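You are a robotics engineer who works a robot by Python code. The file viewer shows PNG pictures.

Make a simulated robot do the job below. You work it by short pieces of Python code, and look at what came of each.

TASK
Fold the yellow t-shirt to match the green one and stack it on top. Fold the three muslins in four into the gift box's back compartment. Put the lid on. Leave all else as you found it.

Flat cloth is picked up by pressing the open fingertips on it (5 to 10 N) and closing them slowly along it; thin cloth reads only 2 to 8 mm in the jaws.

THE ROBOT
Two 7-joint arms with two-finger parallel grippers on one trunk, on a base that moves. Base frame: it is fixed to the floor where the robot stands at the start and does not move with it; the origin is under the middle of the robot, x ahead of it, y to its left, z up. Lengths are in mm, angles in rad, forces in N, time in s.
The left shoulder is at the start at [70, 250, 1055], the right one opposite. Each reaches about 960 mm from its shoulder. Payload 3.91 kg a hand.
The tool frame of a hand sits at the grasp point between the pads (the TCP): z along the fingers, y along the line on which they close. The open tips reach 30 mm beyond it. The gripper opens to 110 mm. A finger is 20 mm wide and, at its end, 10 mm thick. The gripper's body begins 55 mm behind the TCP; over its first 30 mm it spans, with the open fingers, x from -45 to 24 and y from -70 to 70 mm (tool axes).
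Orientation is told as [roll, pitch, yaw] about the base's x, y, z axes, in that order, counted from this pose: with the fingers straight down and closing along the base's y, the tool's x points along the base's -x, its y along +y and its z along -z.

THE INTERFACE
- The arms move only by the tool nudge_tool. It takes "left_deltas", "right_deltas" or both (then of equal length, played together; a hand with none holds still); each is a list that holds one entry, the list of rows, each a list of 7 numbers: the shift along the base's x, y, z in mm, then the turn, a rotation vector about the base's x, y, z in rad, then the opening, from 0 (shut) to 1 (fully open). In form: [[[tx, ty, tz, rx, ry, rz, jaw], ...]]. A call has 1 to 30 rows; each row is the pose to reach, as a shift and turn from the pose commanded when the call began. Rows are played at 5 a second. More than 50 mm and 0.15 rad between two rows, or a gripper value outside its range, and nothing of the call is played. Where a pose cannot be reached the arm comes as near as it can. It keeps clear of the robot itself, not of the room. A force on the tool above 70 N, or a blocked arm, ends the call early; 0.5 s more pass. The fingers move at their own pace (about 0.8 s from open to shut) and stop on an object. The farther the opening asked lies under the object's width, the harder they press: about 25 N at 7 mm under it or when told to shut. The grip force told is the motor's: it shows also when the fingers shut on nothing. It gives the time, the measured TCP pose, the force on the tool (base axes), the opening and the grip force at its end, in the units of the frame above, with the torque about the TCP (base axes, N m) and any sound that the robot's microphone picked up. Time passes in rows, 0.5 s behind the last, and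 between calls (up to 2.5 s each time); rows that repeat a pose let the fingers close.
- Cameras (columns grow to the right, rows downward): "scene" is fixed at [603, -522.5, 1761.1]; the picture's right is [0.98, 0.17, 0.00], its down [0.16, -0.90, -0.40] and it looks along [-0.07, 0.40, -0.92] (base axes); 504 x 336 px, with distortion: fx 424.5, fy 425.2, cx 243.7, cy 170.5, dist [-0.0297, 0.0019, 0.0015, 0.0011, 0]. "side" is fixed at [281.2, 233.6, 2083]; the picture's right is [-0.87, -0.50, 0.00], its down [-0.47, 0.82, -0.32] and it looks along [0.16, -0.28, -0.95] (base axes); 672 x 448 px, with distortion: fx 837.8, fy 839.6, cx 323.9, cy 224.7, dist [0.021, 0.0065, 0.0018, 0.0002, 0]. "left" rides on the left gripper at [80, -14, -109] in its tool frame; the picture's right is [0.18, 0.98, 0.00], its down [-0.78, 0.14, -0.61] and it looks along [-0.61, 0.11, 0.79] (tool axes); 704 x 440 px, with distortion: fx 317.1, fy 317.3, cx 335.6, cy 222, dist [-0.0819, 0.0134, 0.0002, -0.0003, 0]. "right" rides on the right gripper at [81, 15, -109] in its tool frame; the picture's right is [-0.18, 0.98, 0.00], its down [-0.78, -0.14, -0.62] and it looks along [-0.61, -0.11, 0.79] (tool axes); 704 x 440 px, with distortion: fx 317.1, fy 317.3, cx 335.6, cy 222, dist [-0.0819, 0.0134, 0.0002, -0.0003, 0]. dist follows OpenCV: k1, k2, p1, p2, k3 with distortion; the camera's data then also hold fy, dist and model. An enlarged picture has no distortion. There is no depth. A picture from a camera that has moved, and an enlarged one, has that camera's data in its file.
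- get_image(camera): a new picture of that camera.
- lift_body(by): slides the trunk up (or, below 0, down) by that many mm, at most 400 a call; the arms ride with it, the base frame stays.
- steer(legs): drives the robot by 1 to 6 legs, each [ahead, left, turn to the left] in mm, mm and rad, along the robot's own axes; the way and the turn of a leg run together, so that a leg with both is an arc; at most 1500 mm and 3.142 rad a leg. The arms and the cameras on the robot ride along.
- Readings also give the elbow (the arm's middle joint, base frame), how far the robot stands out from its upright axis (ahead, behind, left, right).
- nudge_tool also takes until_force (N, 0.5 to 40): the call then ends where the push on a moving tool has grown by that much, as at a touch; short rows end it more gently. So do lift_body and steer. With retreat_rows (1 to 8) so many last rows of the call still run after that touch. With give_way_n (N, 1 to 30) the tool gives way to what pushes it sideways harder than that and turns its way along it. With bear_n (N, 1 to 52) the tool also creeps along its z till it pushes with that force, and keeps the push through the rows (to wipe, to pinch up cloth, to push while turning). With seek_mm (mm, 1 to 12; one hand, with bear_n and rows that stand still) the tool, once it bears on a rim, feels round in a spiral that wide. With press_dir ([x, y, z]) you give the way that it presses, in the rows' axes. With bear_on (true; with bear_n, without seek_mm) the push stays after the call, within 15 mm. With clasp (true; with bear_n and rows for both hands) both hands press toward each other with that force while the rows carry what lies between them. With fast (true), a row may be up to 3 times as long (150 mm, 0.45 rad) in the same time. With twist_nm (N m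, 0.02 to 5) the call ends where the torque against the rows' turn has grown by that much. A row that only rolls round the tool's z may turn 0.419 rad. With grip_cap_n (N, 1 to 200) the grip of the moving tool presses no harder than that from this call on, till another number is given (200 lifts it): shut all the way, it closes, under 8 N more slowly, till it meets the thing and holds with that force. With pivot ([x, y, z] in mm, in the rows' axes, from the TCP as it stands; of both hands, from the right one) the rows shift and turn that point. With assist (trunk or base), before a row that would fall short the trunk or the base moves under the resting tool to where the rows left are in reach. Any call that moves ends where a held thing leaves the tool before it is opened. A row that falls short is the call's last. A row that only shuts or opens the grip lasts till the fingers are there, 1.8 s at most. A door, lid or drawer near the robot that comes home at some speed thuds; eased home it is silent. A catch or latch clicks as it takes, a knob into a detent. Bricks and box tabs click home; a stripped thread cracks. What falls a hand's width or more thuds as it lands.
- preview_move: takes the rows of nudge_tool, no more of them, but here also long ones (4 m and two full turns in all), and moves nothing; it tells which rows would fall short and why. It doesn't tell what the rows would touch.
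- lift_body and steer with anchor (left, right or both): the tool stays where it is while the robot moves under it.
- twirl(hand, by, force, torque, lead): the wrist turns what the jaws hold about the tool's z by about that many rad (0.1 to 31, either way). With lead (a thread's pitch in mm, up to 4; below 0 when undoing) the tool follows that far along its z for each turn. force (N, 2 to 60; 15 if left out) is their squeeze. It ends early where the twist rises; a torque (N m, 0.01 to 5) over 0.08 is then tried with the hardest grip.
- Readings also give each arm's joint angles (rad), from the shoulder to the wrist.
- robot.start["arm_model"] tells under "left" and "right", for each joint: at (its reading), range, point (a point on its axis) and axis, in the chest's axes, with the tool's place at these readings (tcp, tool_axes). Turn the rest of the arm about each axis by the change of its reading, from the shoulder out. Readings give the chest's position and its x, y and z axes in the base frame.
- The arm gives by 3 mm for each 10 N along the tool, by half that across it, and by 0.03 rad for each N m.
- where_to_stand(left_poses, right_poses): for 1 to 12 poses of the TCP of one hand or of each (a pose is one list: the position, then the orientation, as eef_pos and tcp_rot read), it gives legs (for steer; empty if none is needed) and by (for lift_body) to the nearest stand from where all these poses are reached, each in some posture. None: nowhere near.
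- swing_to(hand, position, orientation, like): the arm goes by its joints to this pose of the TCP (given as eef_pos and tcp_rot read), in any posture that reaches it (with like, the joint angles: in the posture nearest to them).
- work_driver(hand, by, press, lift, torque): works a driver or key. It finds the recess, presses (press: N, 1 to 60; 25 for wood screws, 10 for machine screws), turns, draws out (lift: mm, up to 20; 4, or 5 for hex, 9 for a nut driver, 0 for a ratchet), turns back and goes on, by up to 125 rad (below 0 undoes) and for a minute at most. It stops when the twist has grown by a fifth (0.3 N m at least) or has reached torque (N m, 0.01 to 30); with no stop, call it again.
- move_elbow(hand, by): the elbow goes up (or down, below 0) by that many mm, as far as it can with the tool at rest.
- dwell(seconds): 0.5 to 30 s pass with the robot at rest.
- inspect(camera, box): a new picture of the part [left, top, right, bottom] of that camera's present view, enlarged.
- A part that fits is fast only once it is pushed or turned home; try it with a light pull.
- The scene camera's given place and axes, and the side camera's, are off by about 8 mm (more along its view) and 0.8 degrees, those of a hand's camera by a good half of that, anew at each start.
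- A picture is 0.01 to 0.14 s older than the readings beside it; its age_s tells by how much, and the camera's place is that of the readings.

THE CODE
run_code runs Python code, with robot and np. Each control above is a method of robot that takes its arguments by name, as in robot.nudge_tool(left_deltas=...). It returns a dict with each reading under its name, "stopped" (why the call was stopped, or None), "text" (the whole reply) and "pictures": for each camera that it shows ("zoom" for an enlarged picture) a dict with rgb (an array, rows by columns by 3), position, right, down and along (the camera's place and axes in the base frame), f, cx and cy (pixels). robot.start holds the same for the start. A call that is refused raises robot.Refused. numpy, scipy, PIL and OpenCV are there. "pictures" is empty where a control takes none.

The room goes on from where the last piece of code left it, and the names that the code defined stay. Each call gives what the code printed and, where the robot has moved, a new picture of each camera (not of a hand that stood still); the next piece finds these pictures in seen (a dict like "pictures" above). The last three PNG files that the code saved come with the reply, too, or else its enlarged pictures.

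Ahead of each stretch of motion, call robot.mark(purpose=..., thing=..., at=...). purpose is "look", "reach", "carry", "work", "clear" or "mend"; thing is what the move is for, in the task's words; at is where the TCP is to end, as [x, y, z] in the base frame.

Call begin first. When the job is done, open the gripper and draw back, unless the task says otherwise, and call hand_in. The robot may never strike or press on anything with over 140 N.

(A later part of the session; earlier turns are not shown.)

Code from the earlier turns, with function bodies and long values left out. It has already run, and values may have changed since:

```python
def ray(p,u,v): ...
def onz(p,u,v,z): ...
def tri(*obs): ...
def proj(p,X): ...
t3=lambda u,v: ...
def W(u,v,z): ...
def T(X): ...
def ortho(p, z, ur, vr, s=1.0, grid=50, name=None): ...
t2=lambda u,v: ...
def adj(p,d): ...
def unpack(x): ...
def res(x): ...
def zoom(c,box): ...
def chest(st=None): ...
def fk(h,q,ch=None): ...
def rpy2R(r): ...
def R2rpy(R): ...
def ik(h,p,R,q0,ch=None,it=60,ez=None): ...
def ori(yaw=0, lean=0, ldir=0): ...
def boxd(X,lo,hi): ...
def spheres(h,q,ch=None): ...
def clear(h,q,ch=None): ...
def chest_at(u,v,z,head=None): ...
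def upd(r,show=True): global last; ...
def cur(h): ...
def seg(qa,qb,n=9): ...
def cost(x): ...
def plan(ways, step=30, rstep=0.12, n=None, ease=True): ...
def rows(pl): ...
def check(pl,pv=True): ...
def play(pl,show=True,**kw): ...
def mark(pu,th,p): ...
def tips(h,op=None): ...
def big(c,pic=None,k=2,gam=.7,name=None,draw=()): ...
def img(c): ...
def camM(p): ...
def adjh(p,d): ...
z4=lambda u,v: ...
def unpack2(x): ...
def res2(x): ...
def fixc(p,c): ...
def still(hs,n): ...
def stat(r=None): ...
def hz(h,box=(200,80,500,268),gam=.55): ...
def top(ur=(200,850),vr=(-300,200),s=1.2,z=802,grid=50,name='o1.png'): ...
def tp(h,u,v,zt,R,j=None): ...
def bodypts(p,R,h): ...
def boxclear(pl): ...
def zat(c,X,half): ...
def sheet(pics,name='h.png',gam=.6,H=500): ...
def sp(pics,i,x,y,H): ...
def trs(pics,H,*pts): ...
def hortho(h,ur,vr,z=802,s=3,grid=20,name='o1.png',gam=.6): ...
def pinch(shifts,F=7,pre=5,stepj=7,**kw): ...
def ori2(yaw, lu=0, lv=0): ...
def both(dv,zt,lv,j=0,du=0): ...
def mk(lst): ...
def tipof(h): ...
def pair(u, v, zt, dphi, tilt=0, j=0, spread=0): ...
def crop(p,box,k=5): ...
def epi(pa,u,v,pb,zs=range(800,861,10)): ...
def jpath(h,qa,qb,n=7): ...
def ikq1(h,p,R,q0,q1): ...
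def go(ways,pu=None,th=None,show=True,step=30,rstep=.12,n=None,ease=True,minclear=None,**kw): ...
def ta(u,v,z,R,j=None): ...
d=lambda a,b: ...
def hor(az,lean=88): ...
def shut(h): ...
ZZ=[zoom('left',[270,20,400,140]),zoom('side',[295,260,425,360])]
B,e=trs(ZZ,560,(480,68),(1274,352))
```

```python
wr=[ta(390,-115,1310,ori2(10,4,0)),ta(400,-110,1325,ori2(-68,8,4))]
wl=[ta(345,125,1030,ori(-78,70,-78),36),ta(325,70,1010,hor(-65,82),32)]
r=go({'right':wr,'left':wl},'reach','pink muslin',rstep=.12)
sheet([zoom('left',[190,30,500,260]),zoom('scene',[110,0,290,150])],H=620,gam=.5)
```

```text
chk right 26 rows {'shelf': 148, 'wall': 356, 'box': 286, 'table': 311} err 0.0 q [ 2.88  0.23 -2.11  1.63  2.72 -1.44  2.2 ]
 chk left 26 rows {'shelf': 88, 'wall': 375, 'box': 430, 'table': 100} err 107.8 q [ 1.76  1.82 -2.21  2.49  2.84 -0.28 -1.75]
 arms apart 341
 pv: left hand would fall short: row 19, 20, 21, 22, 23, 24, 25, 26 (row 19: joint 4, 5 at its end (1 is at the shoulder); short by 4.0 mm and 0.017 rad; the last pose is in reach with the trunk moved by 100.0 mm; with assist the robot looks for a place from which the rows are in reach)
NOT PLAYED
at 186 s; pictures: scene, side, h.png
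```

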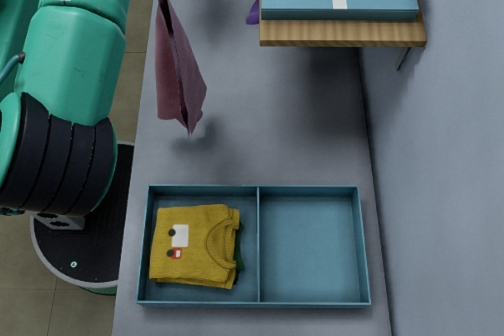

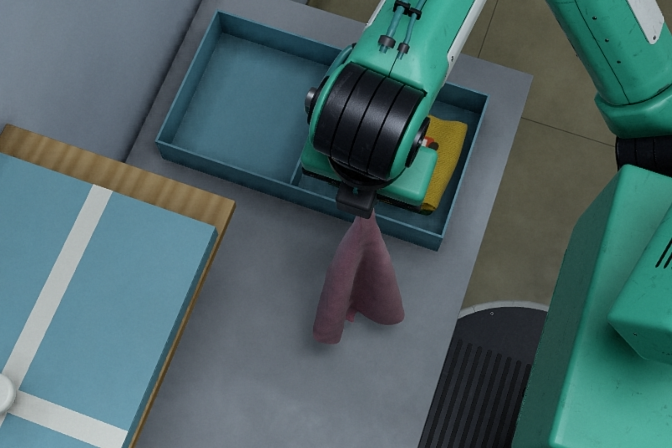

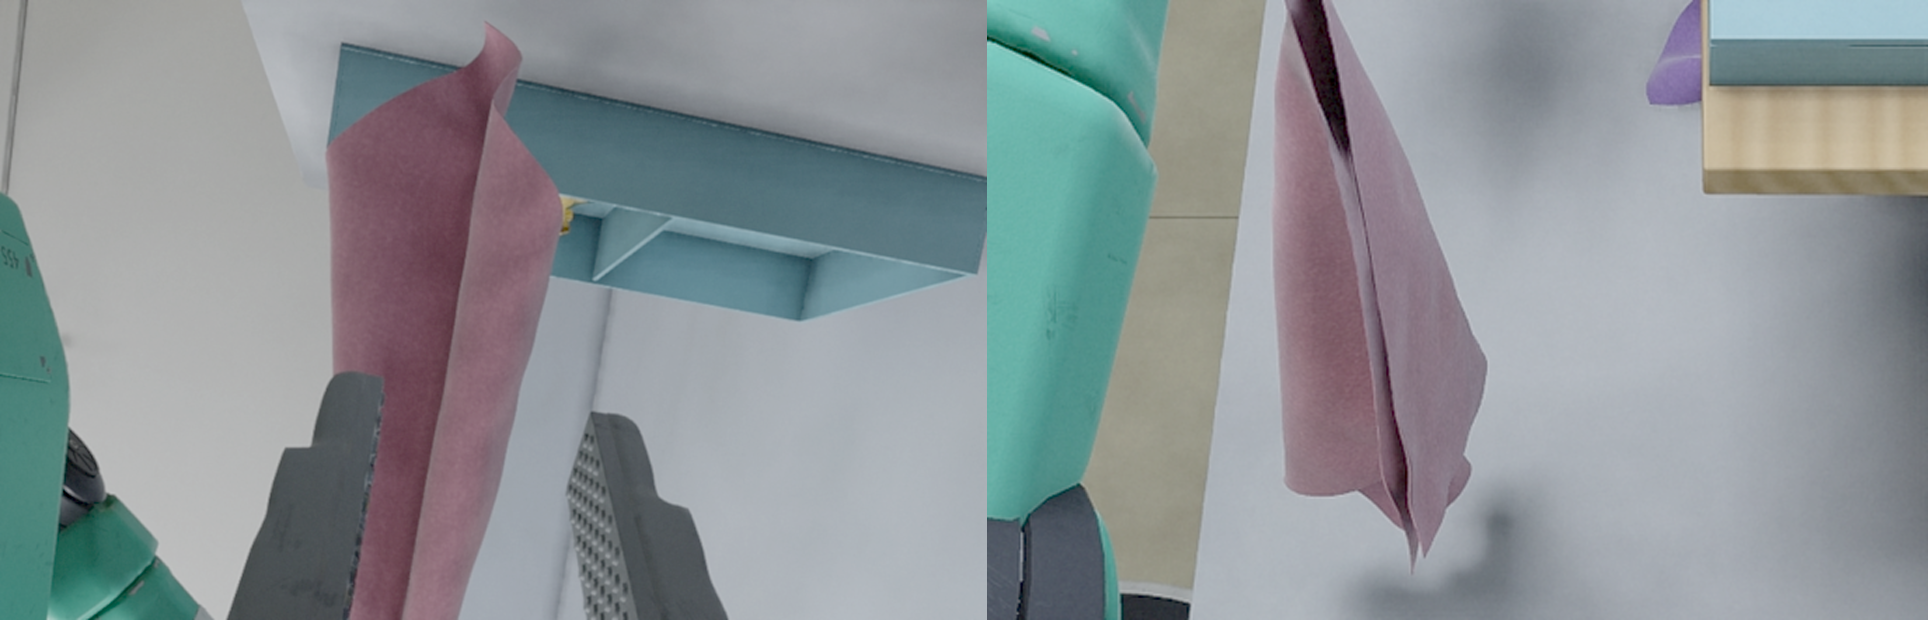

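```python
wr=[ta(400,-125,1310,ori2(0,4,0)),ta(420,-130,1325,ori2(-92,6,6))]
wl=[ta(395,115,1035,hor(-90,66),36),ta(410,50,1018,hor(-90,74),32)]
r=go({'right':wr,'left':wl},'reach','pink muslin',rstep=.12)
sheet([zoom('left',[190,30,500,260]),zoom('scene',[110,0,290,150])],H=620,gam=.5)
```

```text
chk right 30 rows {'shelf': 147, 'wall': 335, 'box': 286, 'table': 311} err 0.0 q [ 2.91  0.23 -2.24  1.61  2.81 -1.42  2.49]
 chk left 30 rows {'shelf': 77, 'wall': 338, 'box': 418, 'table': 151} err 0.0 q [ 1.11  1.36 -1.27  2.22  2.62 -0.74 -1.34]
 arms apart 341
 pv: right hand would fall short: row 30 (row 30: joint 6, 7 at its end (1 is at the shoulder); short by 1.0 mm and 0.122 rad; another posture of the arm reaches the last pose; with assist the robot looks for a place from which the rows are in reach)
NOT PLAYED
at 186 s; pictures: scene, side, h.png
```

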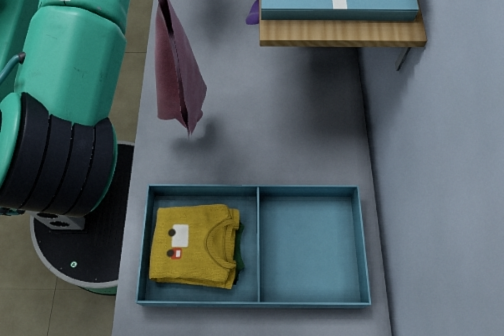

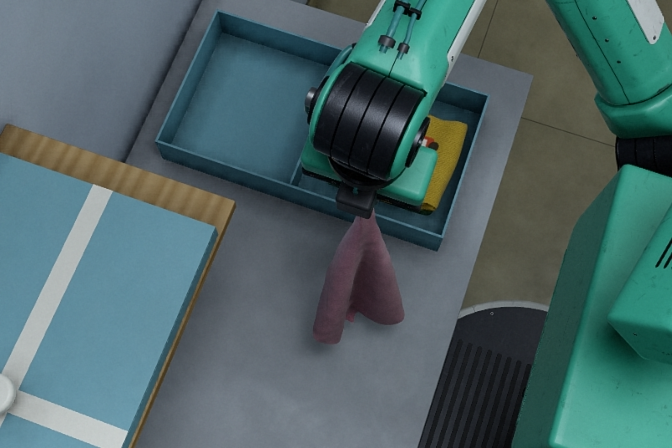

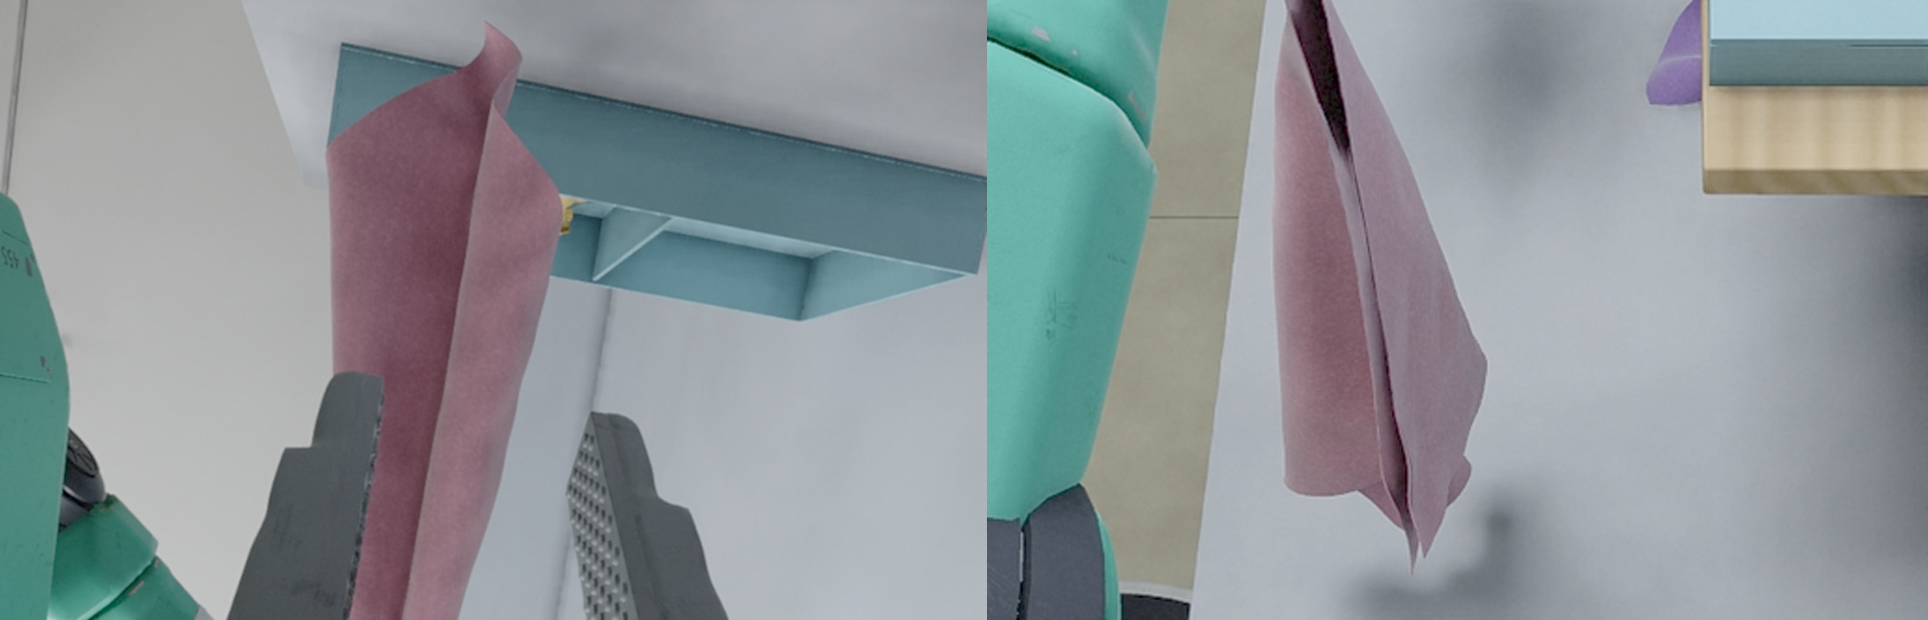

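```python
wr=[ta(400,-125,1310,ori2(5,5,2)),ta(420,-130,1320,ori2(-80,10,10))]
wl=[ta(390,115,1035,hor(-88,66),36),ta(395,55,1015,hor(-85,74),32)]
r=go({'right':wr,'left':wl},'reach','pink muslin',rstep=.12)
if r: sheet([zoom('left',[190,30,500,260]),zoom('scene',[110,0,290,150])],H=620,gam=.5)
```

```text
chk right 28 rows {'shelf': 147, 'wall': 340, 'box': 286, 'table': 311} err 0.0 q [ 2.89  0.31 -2.17  1.69  2.72 -1.32  2.36]
 chk left 28 rows {'shelf': 82, 'wall': 360, 'box': 417, 'table': 148} err 0.0 q [ 1.1   1.44 -1.29  2.31  2.63 -0.63 -1.35]
 arms apart 341
 pv: every row is in reach
L uvz [ 393.4   83.3 1023.3] z [ 0.08 -0.96 -0.28] x [-0.03  0.28 -0.96] F [ 0.9 -0.2 -0.2] op 33.8 g 0.1 
   q [ 1.08  1.44 -1.27  2.31  2.62 -0.63 -1.34] elb [ 124.  533. 1117.] [104, 363, 417, 150]
R uvz [ 414.8 -136.3 1349.6] z [ 0.18  0.18 -0.97] x [-0.19  0.97  0.14] F [-0.2  0.3 -0.3] op 1.5 g 25.0 
   q [ 2.62  0.43 -1.79  1.7   2.43 -1.48  2.62] elb [ 244. -511. 1466.] [176, 347, 286, 311]
chest [  -9. -109. 1145.] t 192.4
at 193 s; pictures: scene, right, left, side, h.png
```

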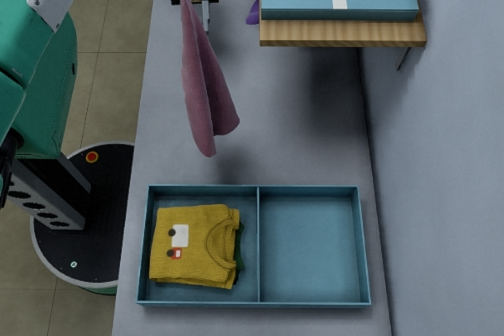

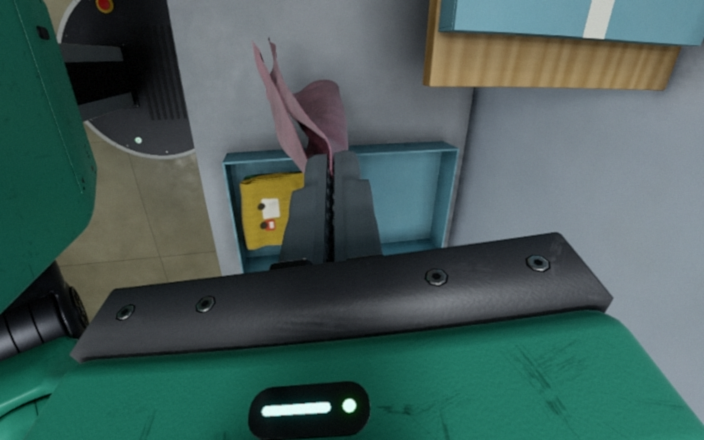

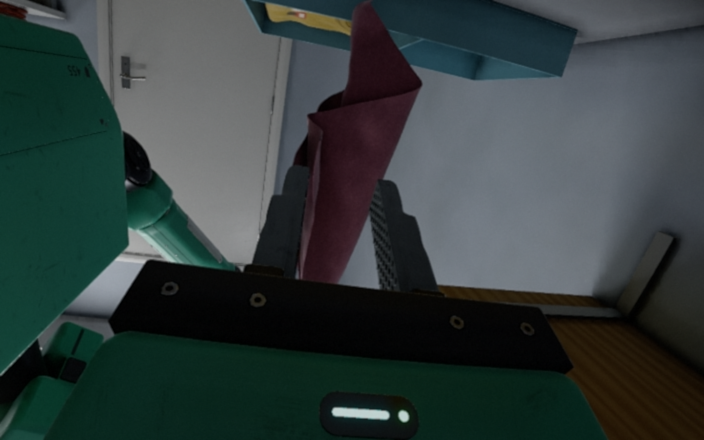

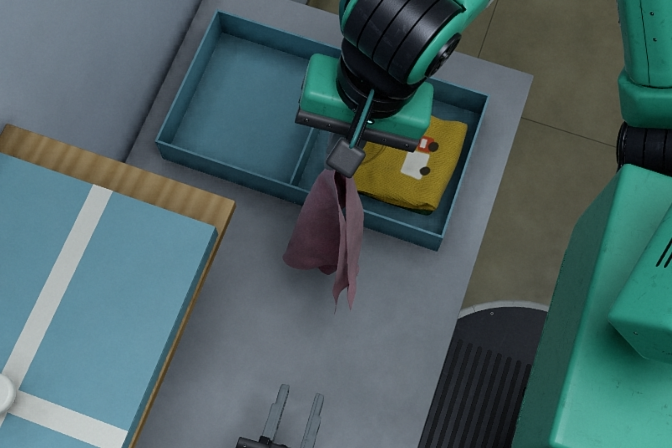

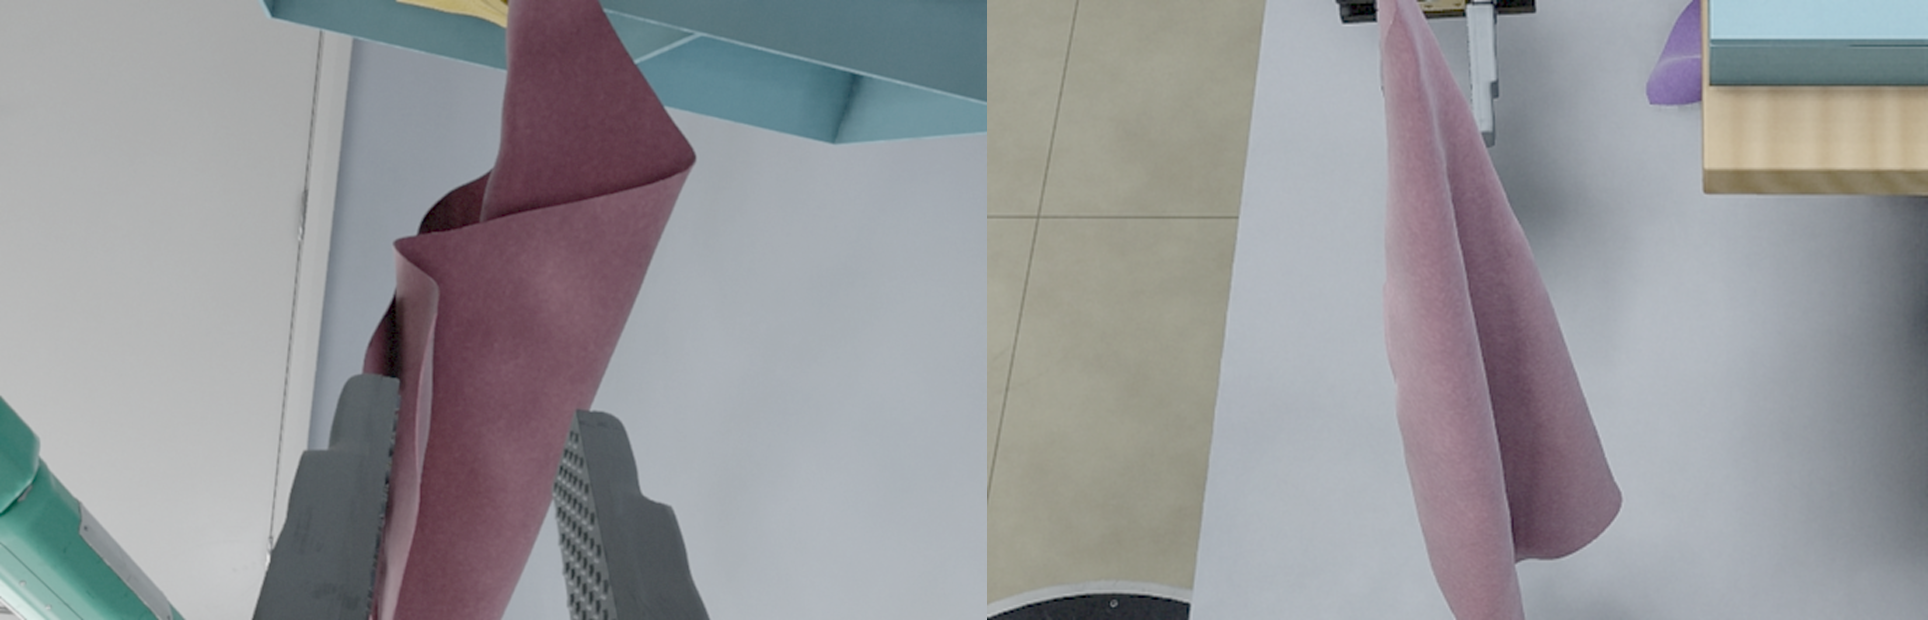

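```python
ZZ=[zoom('left',[270,85,370,155]),zoom('right',[220,20,330,95]),zoom('side',[290,255,400,330])]
sheet(ZZ,H=420,gam=.5)
```

```text
at 193 s; pictures: h.png
```

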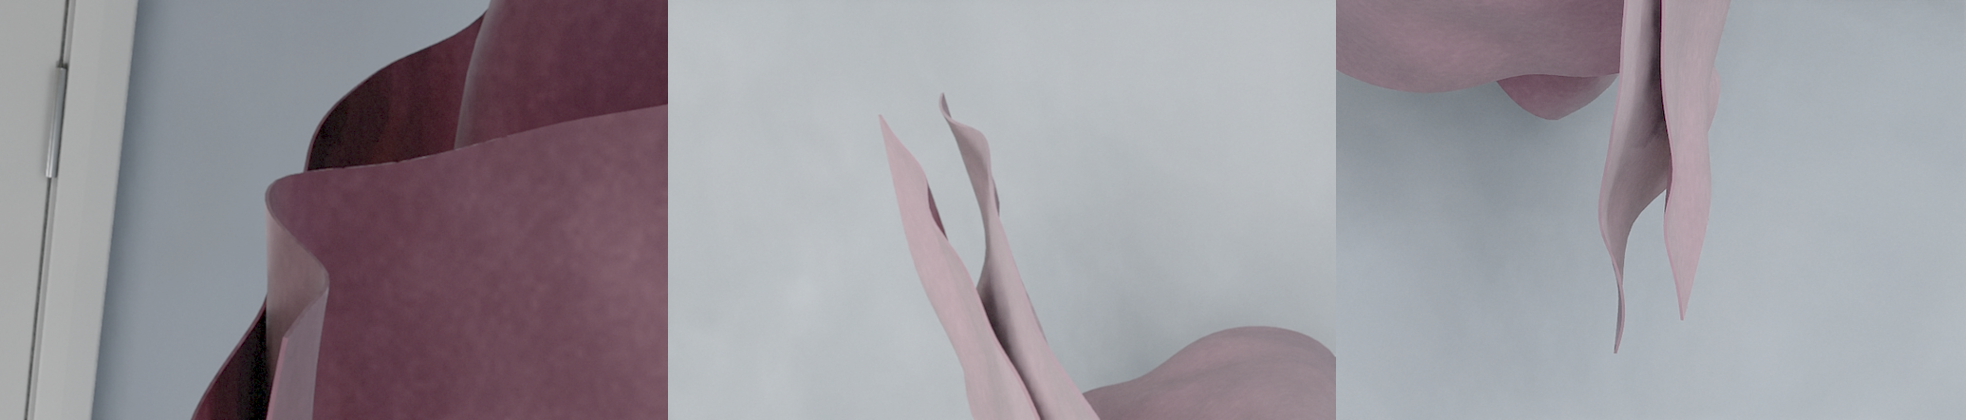

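```python
C,e=trs(ZZ,420,(285,338),(943,93),(1616,352));print(C,e)
print(trs(ZZ,420,(880,114),(1682,320)))
print(trs(ZZ,420,(943,93),(1616,352)))
print('edge pt',trs(ZZ,420,(328,280),(1628,250)),trs(ZZ,420,(268,195),(1665,190)))
```

```text
[ 385.9  -51.8 1007.5] [1.1, 0.2, 0.9]
(array([ 371.8,  -57.6, 1035.7]), [0.2, 0.2])
(array([ 385.4,  -51.8, 1007.4]), [0.4, 0.4])
edge pt (array([ 392.6,  -77.2, 1001.4]), [1.7, 1.7]) (array([386.5, -96.5, 992.2]), [1.6, 1.6])
at 193 s; pictures: none, as the robot has not moved
```

```python
R=hor(-82,80)
r=go({'left':[ta(383,-15,1016,R,26),ta(391,-72,1008,R,26)]},'reach','pink muslin',step=20,show=False)
if r:
    mark('work','pink muslin',cur('left')[0]);r=shut('left')
    ZZ=[zat('left',tipof('left'),90),zat('right',tipof('left'),70),zat('side',tipof('left'),60)]
    sheet(ZZ,H=420,gam=.5)
```

```text
chk left 8 rows {'shelf': 106, 'wall': 363, 'box': 293, 'table': 124} err 0.0 q [ 1.26  1.12 -1.57  2.4   2.28 -0.16 -1.03]
 arms apart 360
 pv: every row is in reach
L uvz [ 386.6  -43.  1013.6] z [ 0.14 -0.98 -0.17] x [-0.02  0.17 -0.99] F [ 0.3 -0.4 -0.5] op 1.5 g 25.1 
   q [ 1.3   1.13 -1.62  2.41  2.35 -0.13 -1.09] elb [ 242.  491. 1094.] [124, 374, 293, 125]
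R uvz [ 414.7 -136.6 1349.6] z [ 0.18  0.18 -0.97] x [-0.19  0.97  0.14] F [ 0.   0.2 -0.2] op 1.5 g 25.0 
   q [ 2.62  0.43 -1.79  1.7   2.43 -1.48  2.62] elb [ 244. -510. 1466.] [176, 347, 286, 311]
chest [  -9. -110. 1145.] t 196.6
at 197 s; pictures: scene, left, side, h.png
```

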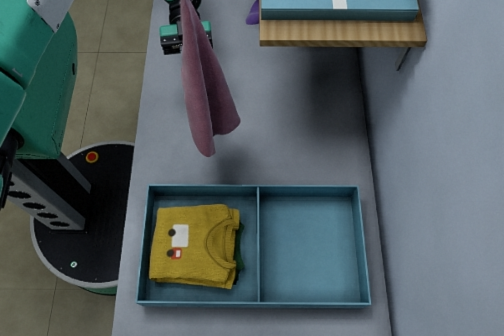

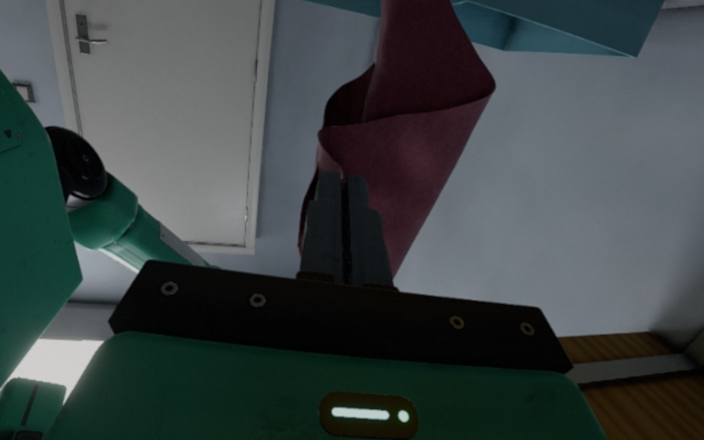

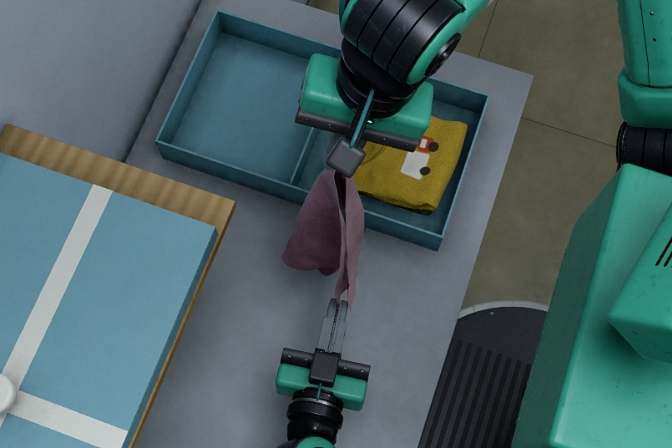

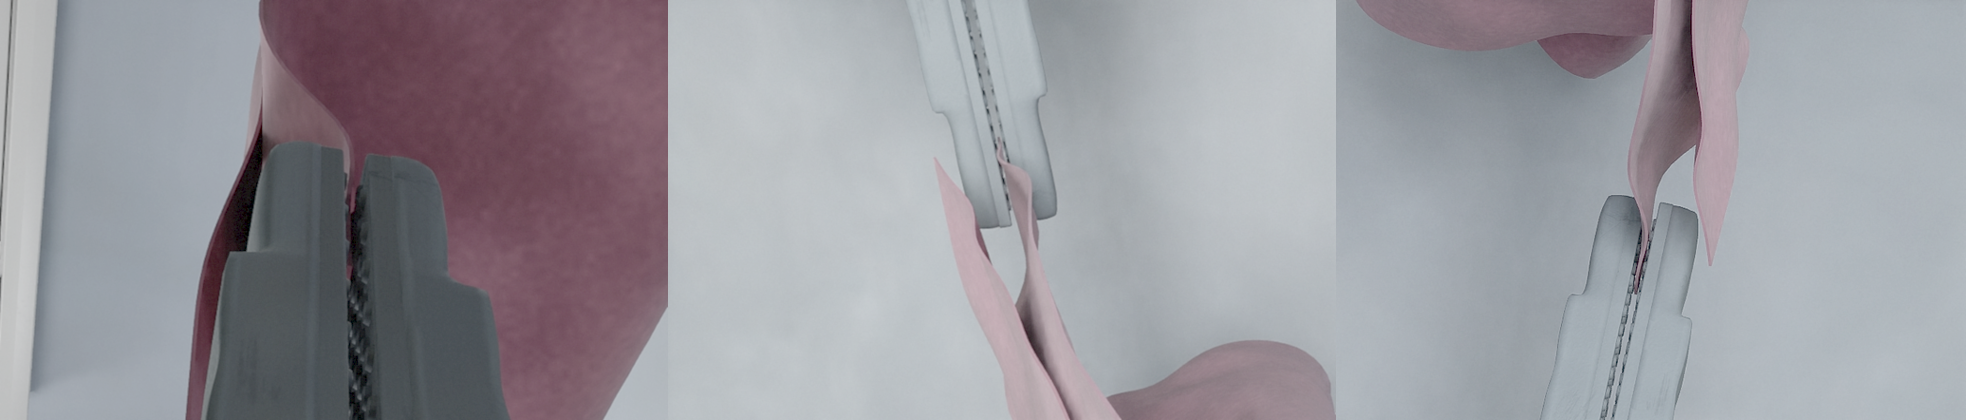

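```python
wl=[ta(388,-15,1030,hor(-86,62)),ta(383,65,1100,hor(-90,35)),ta(380,128,1190,hor(-90,6))]
wr=[ta(408,-150,1300,ori2(-84,8,16)),ta(392,-175,1255,ori2(-87,4,24)),ta(380,-192,1190,ori2(-90,0,30))]
pl=plan({'left':wl,'right':wr},step=22,rstep=.1)
print([round(np.linalg.norm(a[0]+30*a[1][:,2]-b[0]-30*b[1][:,2])) for a,b in zip(pl['left'],pl['right'])])
r=go({'left':wl,'right':wr},'work','pink muslin',step=22,rstep=.1)
if r: sheet([zoom('scene',[110,0,300,170]),zat('side',W(380,-30,1080),160)],H=600)
```

```text
[317, 313, 308, 303, 298, 293, 289, 286, 286, 287, 291, 297, 306, 315, 320]
 chk left 15 rows {'shelf': 72, 'wall': 364, 'box': 302, 'table': 132} err 0.0 q [ 2.42  1.01 -1.77  2.11  2.27 -1.7  -0.43]
 chk right 15 rows {'shelf': 142, 'wall': 343, 'box': 286, 'table': 311} err 0.0 q [ 2.46  0.83 -1.88  2.14  2.45 -1.1   2.74]
 arms apart 265
 pv: every row is in reach
L uvz [ 379.9  129.9 1220.6] z [-0.   -0.1  -0.99] x [ 0.01  0.99 -0.1 ] F [ 0.4 -4.  -0.7] op 1.5 g 25.4 
   q [ 2.44  1.01 -1.77  2.11  2.29 -1.7  -0.43] elb [ 211.  467. 1316.] [85, 372, 457, 309]
R uvz [ 379.4 -206.5 1215.3] z [-0.    0.5  -0.86] x [0.   0.86 0.5 ] F [-0.4  4.1  0.3] op 1.5 g 25.1 
   q [ 2.47  0.83 -1.88  2.15  2.46 -1.09  2.75] elb [ 236. -645. 1363.] [146, 373, 285, 310]
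chest [  -9. -110. 1144.] t 200.1
at 200 s; pictures: scene, right, left, side, h.png
```

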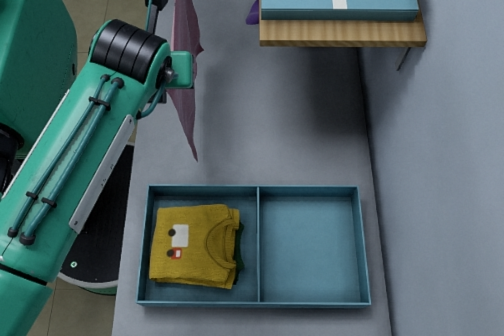

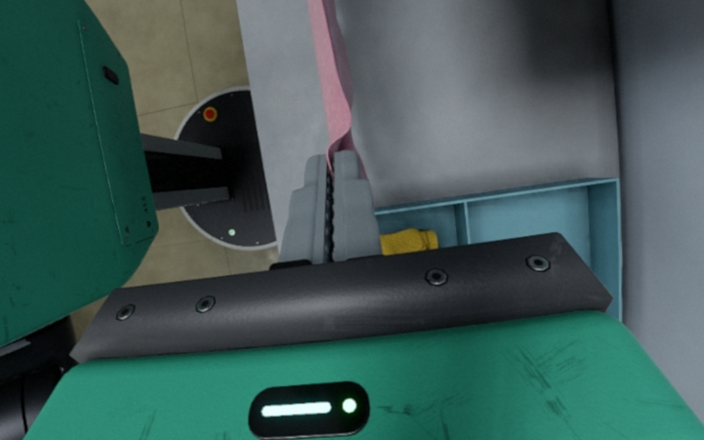

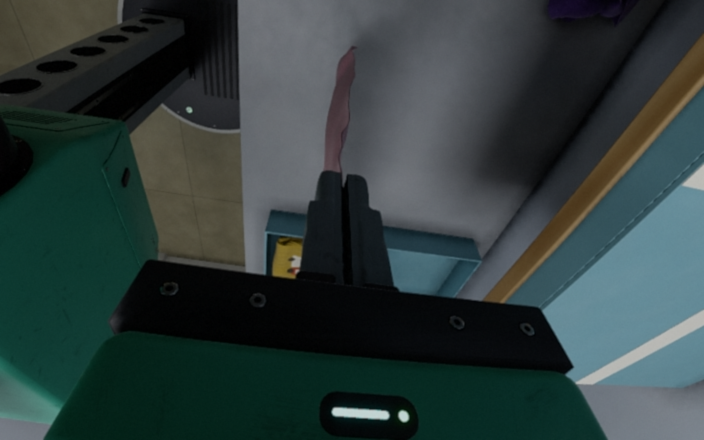

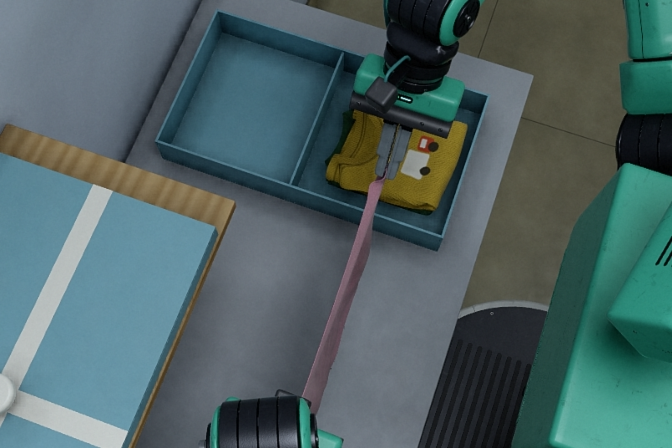

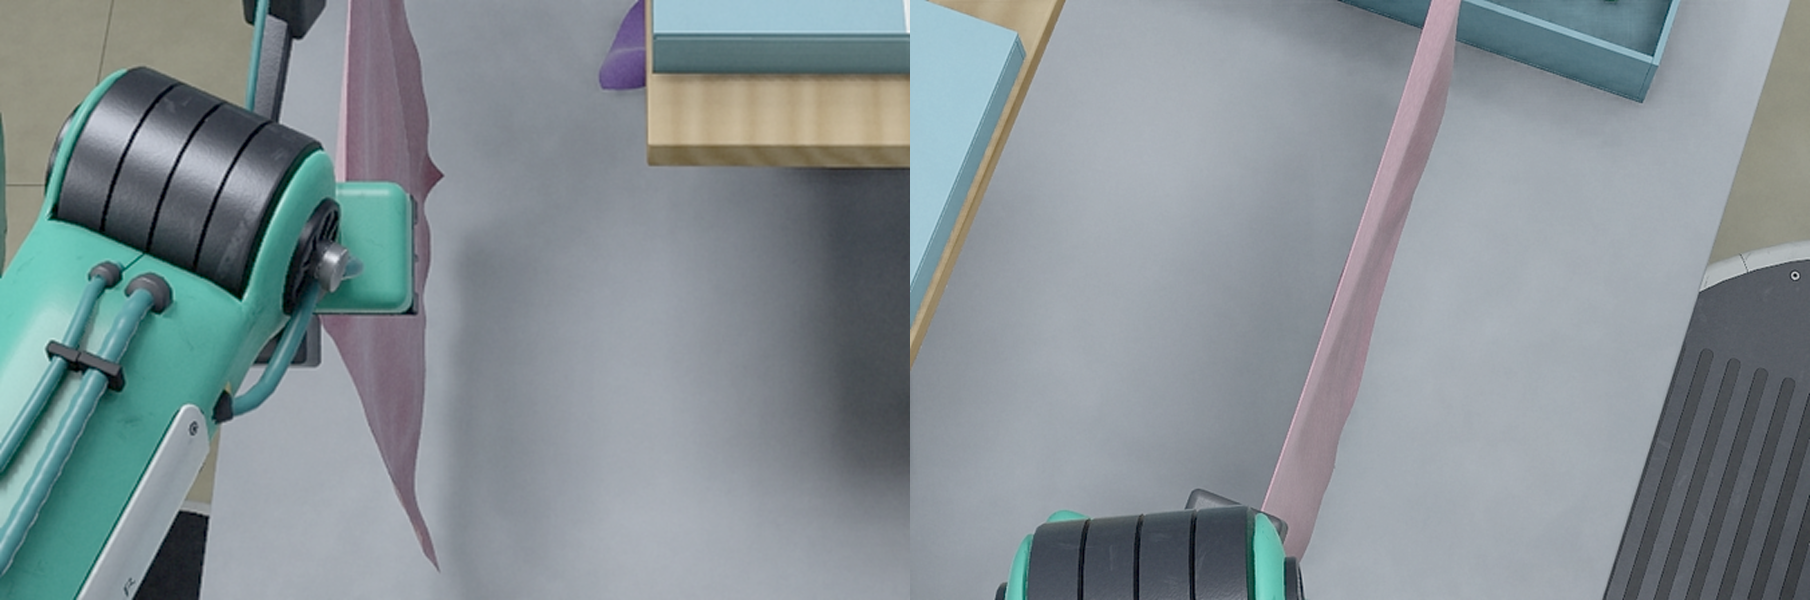

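```python
S=zoom('scene',[110,0,300,170]);Lc=img('left')
X,e=tri(sp([S],0,443,176,600),(Lc,355,47));print(T(X),e,T(tipof('left')),T(tipof('right')))
print(T(onz(*sp([S],0,438,570,600),X[2])))
def hang(u,h,lu=0,j=None,vl=157,vr=-157,lvl=-6,lvr=18,yl=-90,yr=-90):
    return tp('left',u,vl,h,ori2(yl,lu,lvl),j),tp('right',u,vr,h,ori2(yr,lu,lvr),j)
lay=[hang(430,365,6,lvr=25,vl=142,vr=-173),hang(468,325,10,lvr=22),hang(455,292,6),hang(415,262,0),hang(352,205,-10),hang(290,140,-20)]
pl=plan(mk(lay),step=20,rstep=.1);t=check(pl);boxclear(pl)
back=[hang(330,128,-22),hang(390,85,-22),hang(425,40,-20),hang(438,12,-18)]
t=check(plan(mk(lay+back),step=20));boxclear(plan(mk(lay+back)))
```

```text
[395.2  118.62 882.61] [2.7, 2.7] [ 379.79  126.72 1190.77] [ 379.36 -191.4  1189.36]
[ 403.9  -202.96  882.61]
 chk left 21 rows {'shelf': 5, 'wall': 297, 'box': 400, 'table': 198} err 0.0 q [ 2.04  1.21 -2.09  2.42  1.99 -1.45 -0.46]
 chk right 21 rows {'shelf': 51, 'wall': 296, 'box': 124, 'table': 189} err 0.0 q [ 2.11  0.52 -2.15  2.34  2.21 -0.76  2.91]
 arms apart 222
 pv: every row is in reach
 body left box 393.3 table 192.4
 body right box 116.2 table 180.5
 chk left 32 rows {'shelf': 5, 'wall': 264, 'box': 374, 'table': 73} err 0.0 q [ 1.75  0.93 -2.15  1.95  1.85 -1.23 -0.7 ]
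 chk right 32 rows {'shelf': 51, 'wall': 265, 'box': 24, 'table': 64} err 0.0 q [ 1.8   0.45 -2.22  1.88  2.15 -0.81  2.58]
 arms apart 221
 pv: every row is in reach
 body left box 370.9 table 67.7
 body right box 24.6 table 55.7
at 202 s; pictures: scene, side, 357_zoom.png
```

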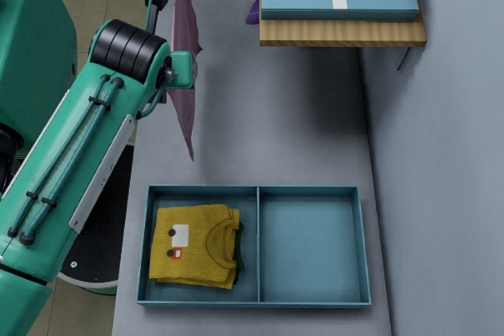

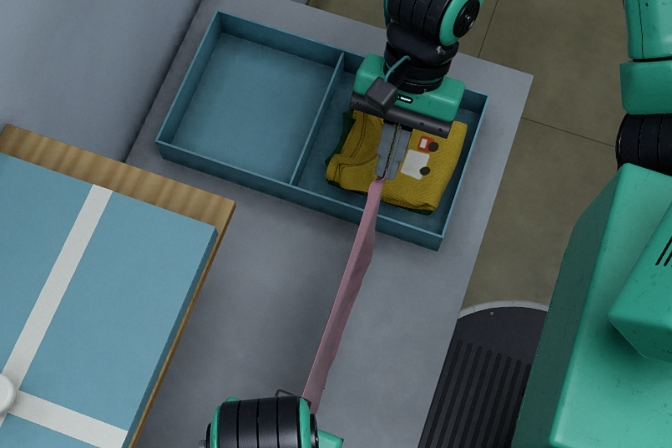

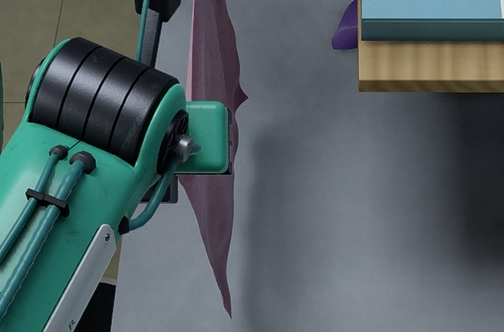

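```python
lay=[hang(420,370,6,lvr=25,vl=142,vr=-173),hang(447,332,10,lvr=22),hang(438,300,6),hang(405,268,0),hang(345,210,-10),hang(285,145,-20)]
r=go(mk(lay),'work','pink muslin',step=20,rstep=.1)
if r: top((230,560),(-240,240),1.8)
```

```text
chk left 19 rows {'shelf': 26, 'wall': 318, 'box': 402, 'table': 203} err 0.0 q [ 2.05  1.22 -2.08  2.44  2.   -1.46 -0.45]
 chk right 19 rows {'shelf': 69, 'wall': 317, 'box': 129, 'table': 194} err 0.0 q [ 2.13  0.53 -2.15  2.36  2.22 -0.76  2.92]
 arms apart 222
 pv: every row is in reach
L uvz [295.8 160.8 972.3] z [-0.34 -0.1  -0.94] x [-0.02  0.99 -0.1 ] F [ 0.7 -2.4 -1.2] op 1.5 g 24.9 
   q [ 2.05  1.23 -2.07  2.45  1.99 -1.46 -0.44] elb [ 198.  510. 1206.] [122, 414, 403, 204]
R uvz [ 294.9 -166.4  974.5] z [-0.34  0.3  -0.89] x [0.05 0.95 0.3 ] F [-0.4  3.1  0.2] op 1.5 g 25.1 
   q [ 2.13  0.53 -2.14  2.37  2.22 -0.76  2.92] elb [ 361. -548. 1324.] [158, 388, 131, 196]
chest [  -9. -110. 1145.] t 205.9
at 206 s; pictures: scene, right, left, side, o1.png
```

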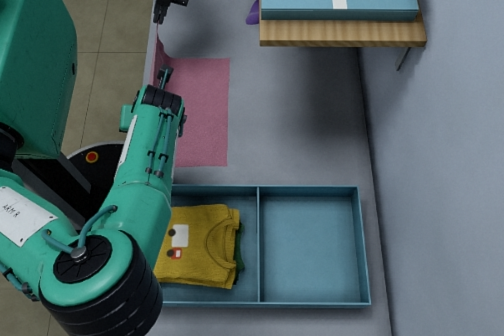

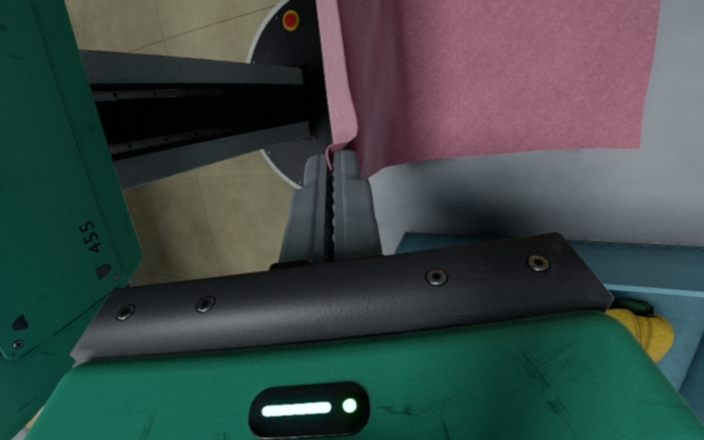

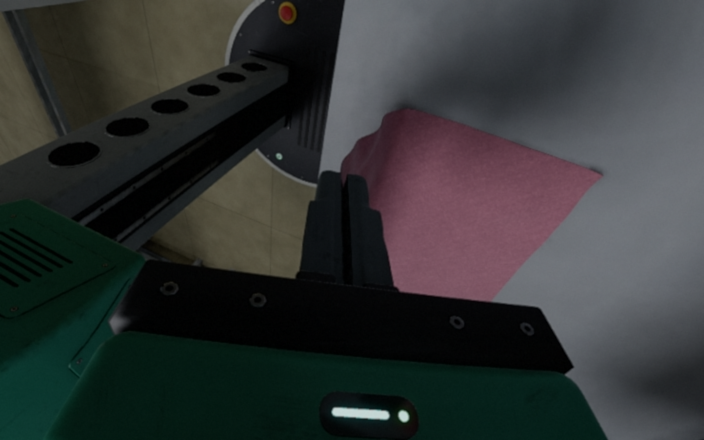

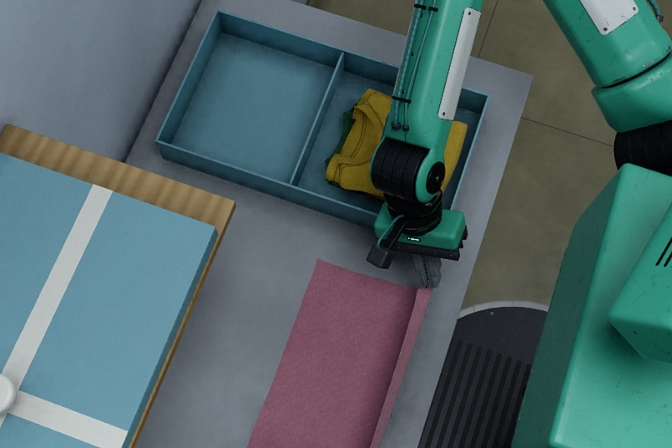

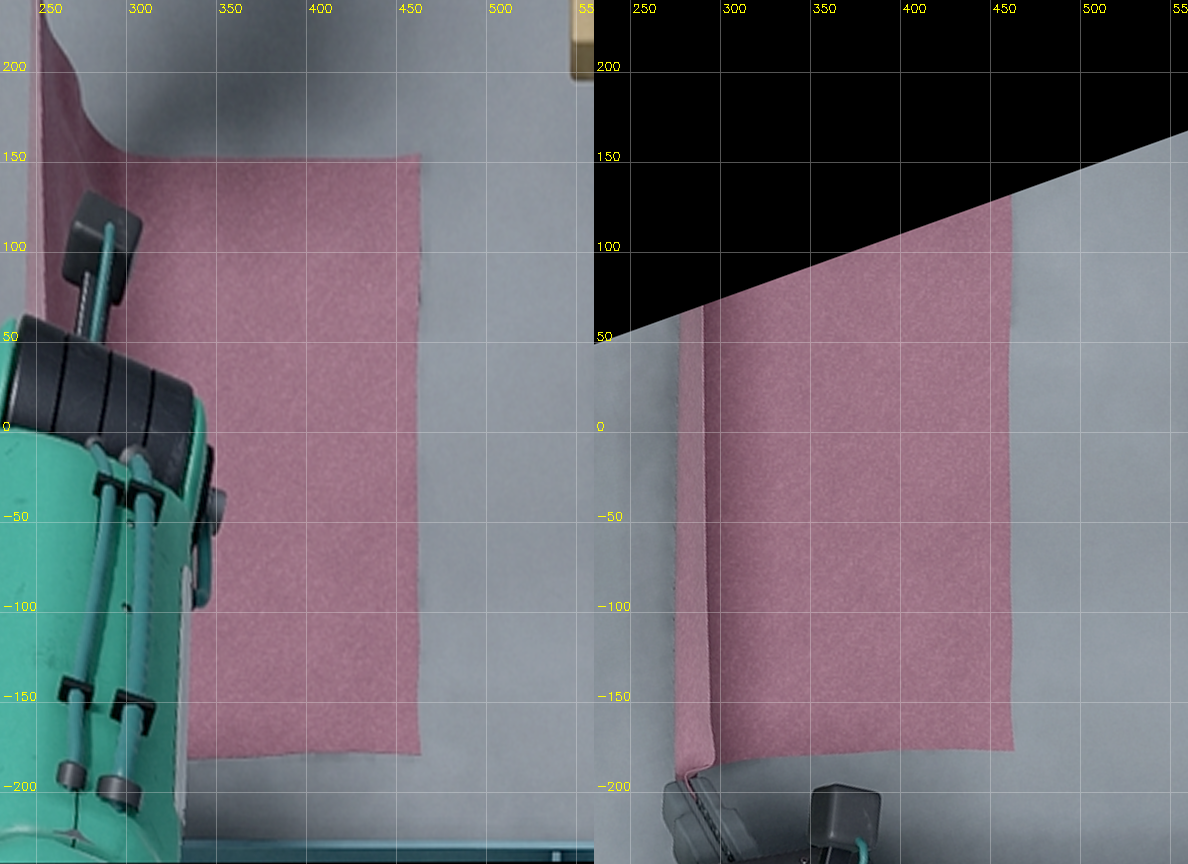

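```python
k=dict(vl=146,vr=-164)
back=[hang(325,135,-22,vl=152,vr=-160),hang(385,92,-22,**k),hang(425,45,-20,lvr=15,**k),hang(442,11,-18,lvr=13,**k)]
pl=plan(mk(back),step=17);boxclear(pl)
r=go(mk(back),'work','pink muslin',step=17,rstep=.1)
if r: top((230,560),(-240,240),1.8);sheet([zat('left',tipof('left'),200),zat('right',tipof('right'),200)],H=500)
```

```text
body left box 359.9 table 66.7
 body right box 26.0 table 60.2
 chk left 15 rows {'shelf': 36, 'wall': 260, 'box': 363, 'table': 72} err 0.0 q [ 1.74  0.9  -2.14  1.94  1.85 -1.23 -0.68]
 chk right 15 rows {'shelf': 102, 'wall': 260, 'box': 25, 'table': 67} err 0.0 q [ 1.83  0.4  -2.25  1.86  2.14 -0.86  2.62]
 arms apart 204
 pv: every row is in reach
L uvz [450.  149.7 839.2] z [-0.31 -0.1  -0.94] x [-0.02  0.99 -0.1 ] F [ 0.9 -1.7  0. ] op 1.5 g 25.1 
   q [ 1.75  0.91 -2.15  1.95  1.86 -1.23 -0.68] elb [ 316.  443. 1180.] [68, 263, 364, 74]
R uvz [ 451.4 -170.8  842.3] z [-0.3   0.22 -0.93] x [0.03 0.97 0.22] F [-0.5  1.7  3.1] op 1.5 g 24.6 
   q [ 1.84  0.41 -2.25  1.88  2.13 -0.85  2.63] elb [ 420. -507. 1231.] [123, 264, 27, 71]
chest [  -8. -110. 1145.] t 210.0
at 210 s; pictures: scene, right, left, side, o1.png, h.png
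```

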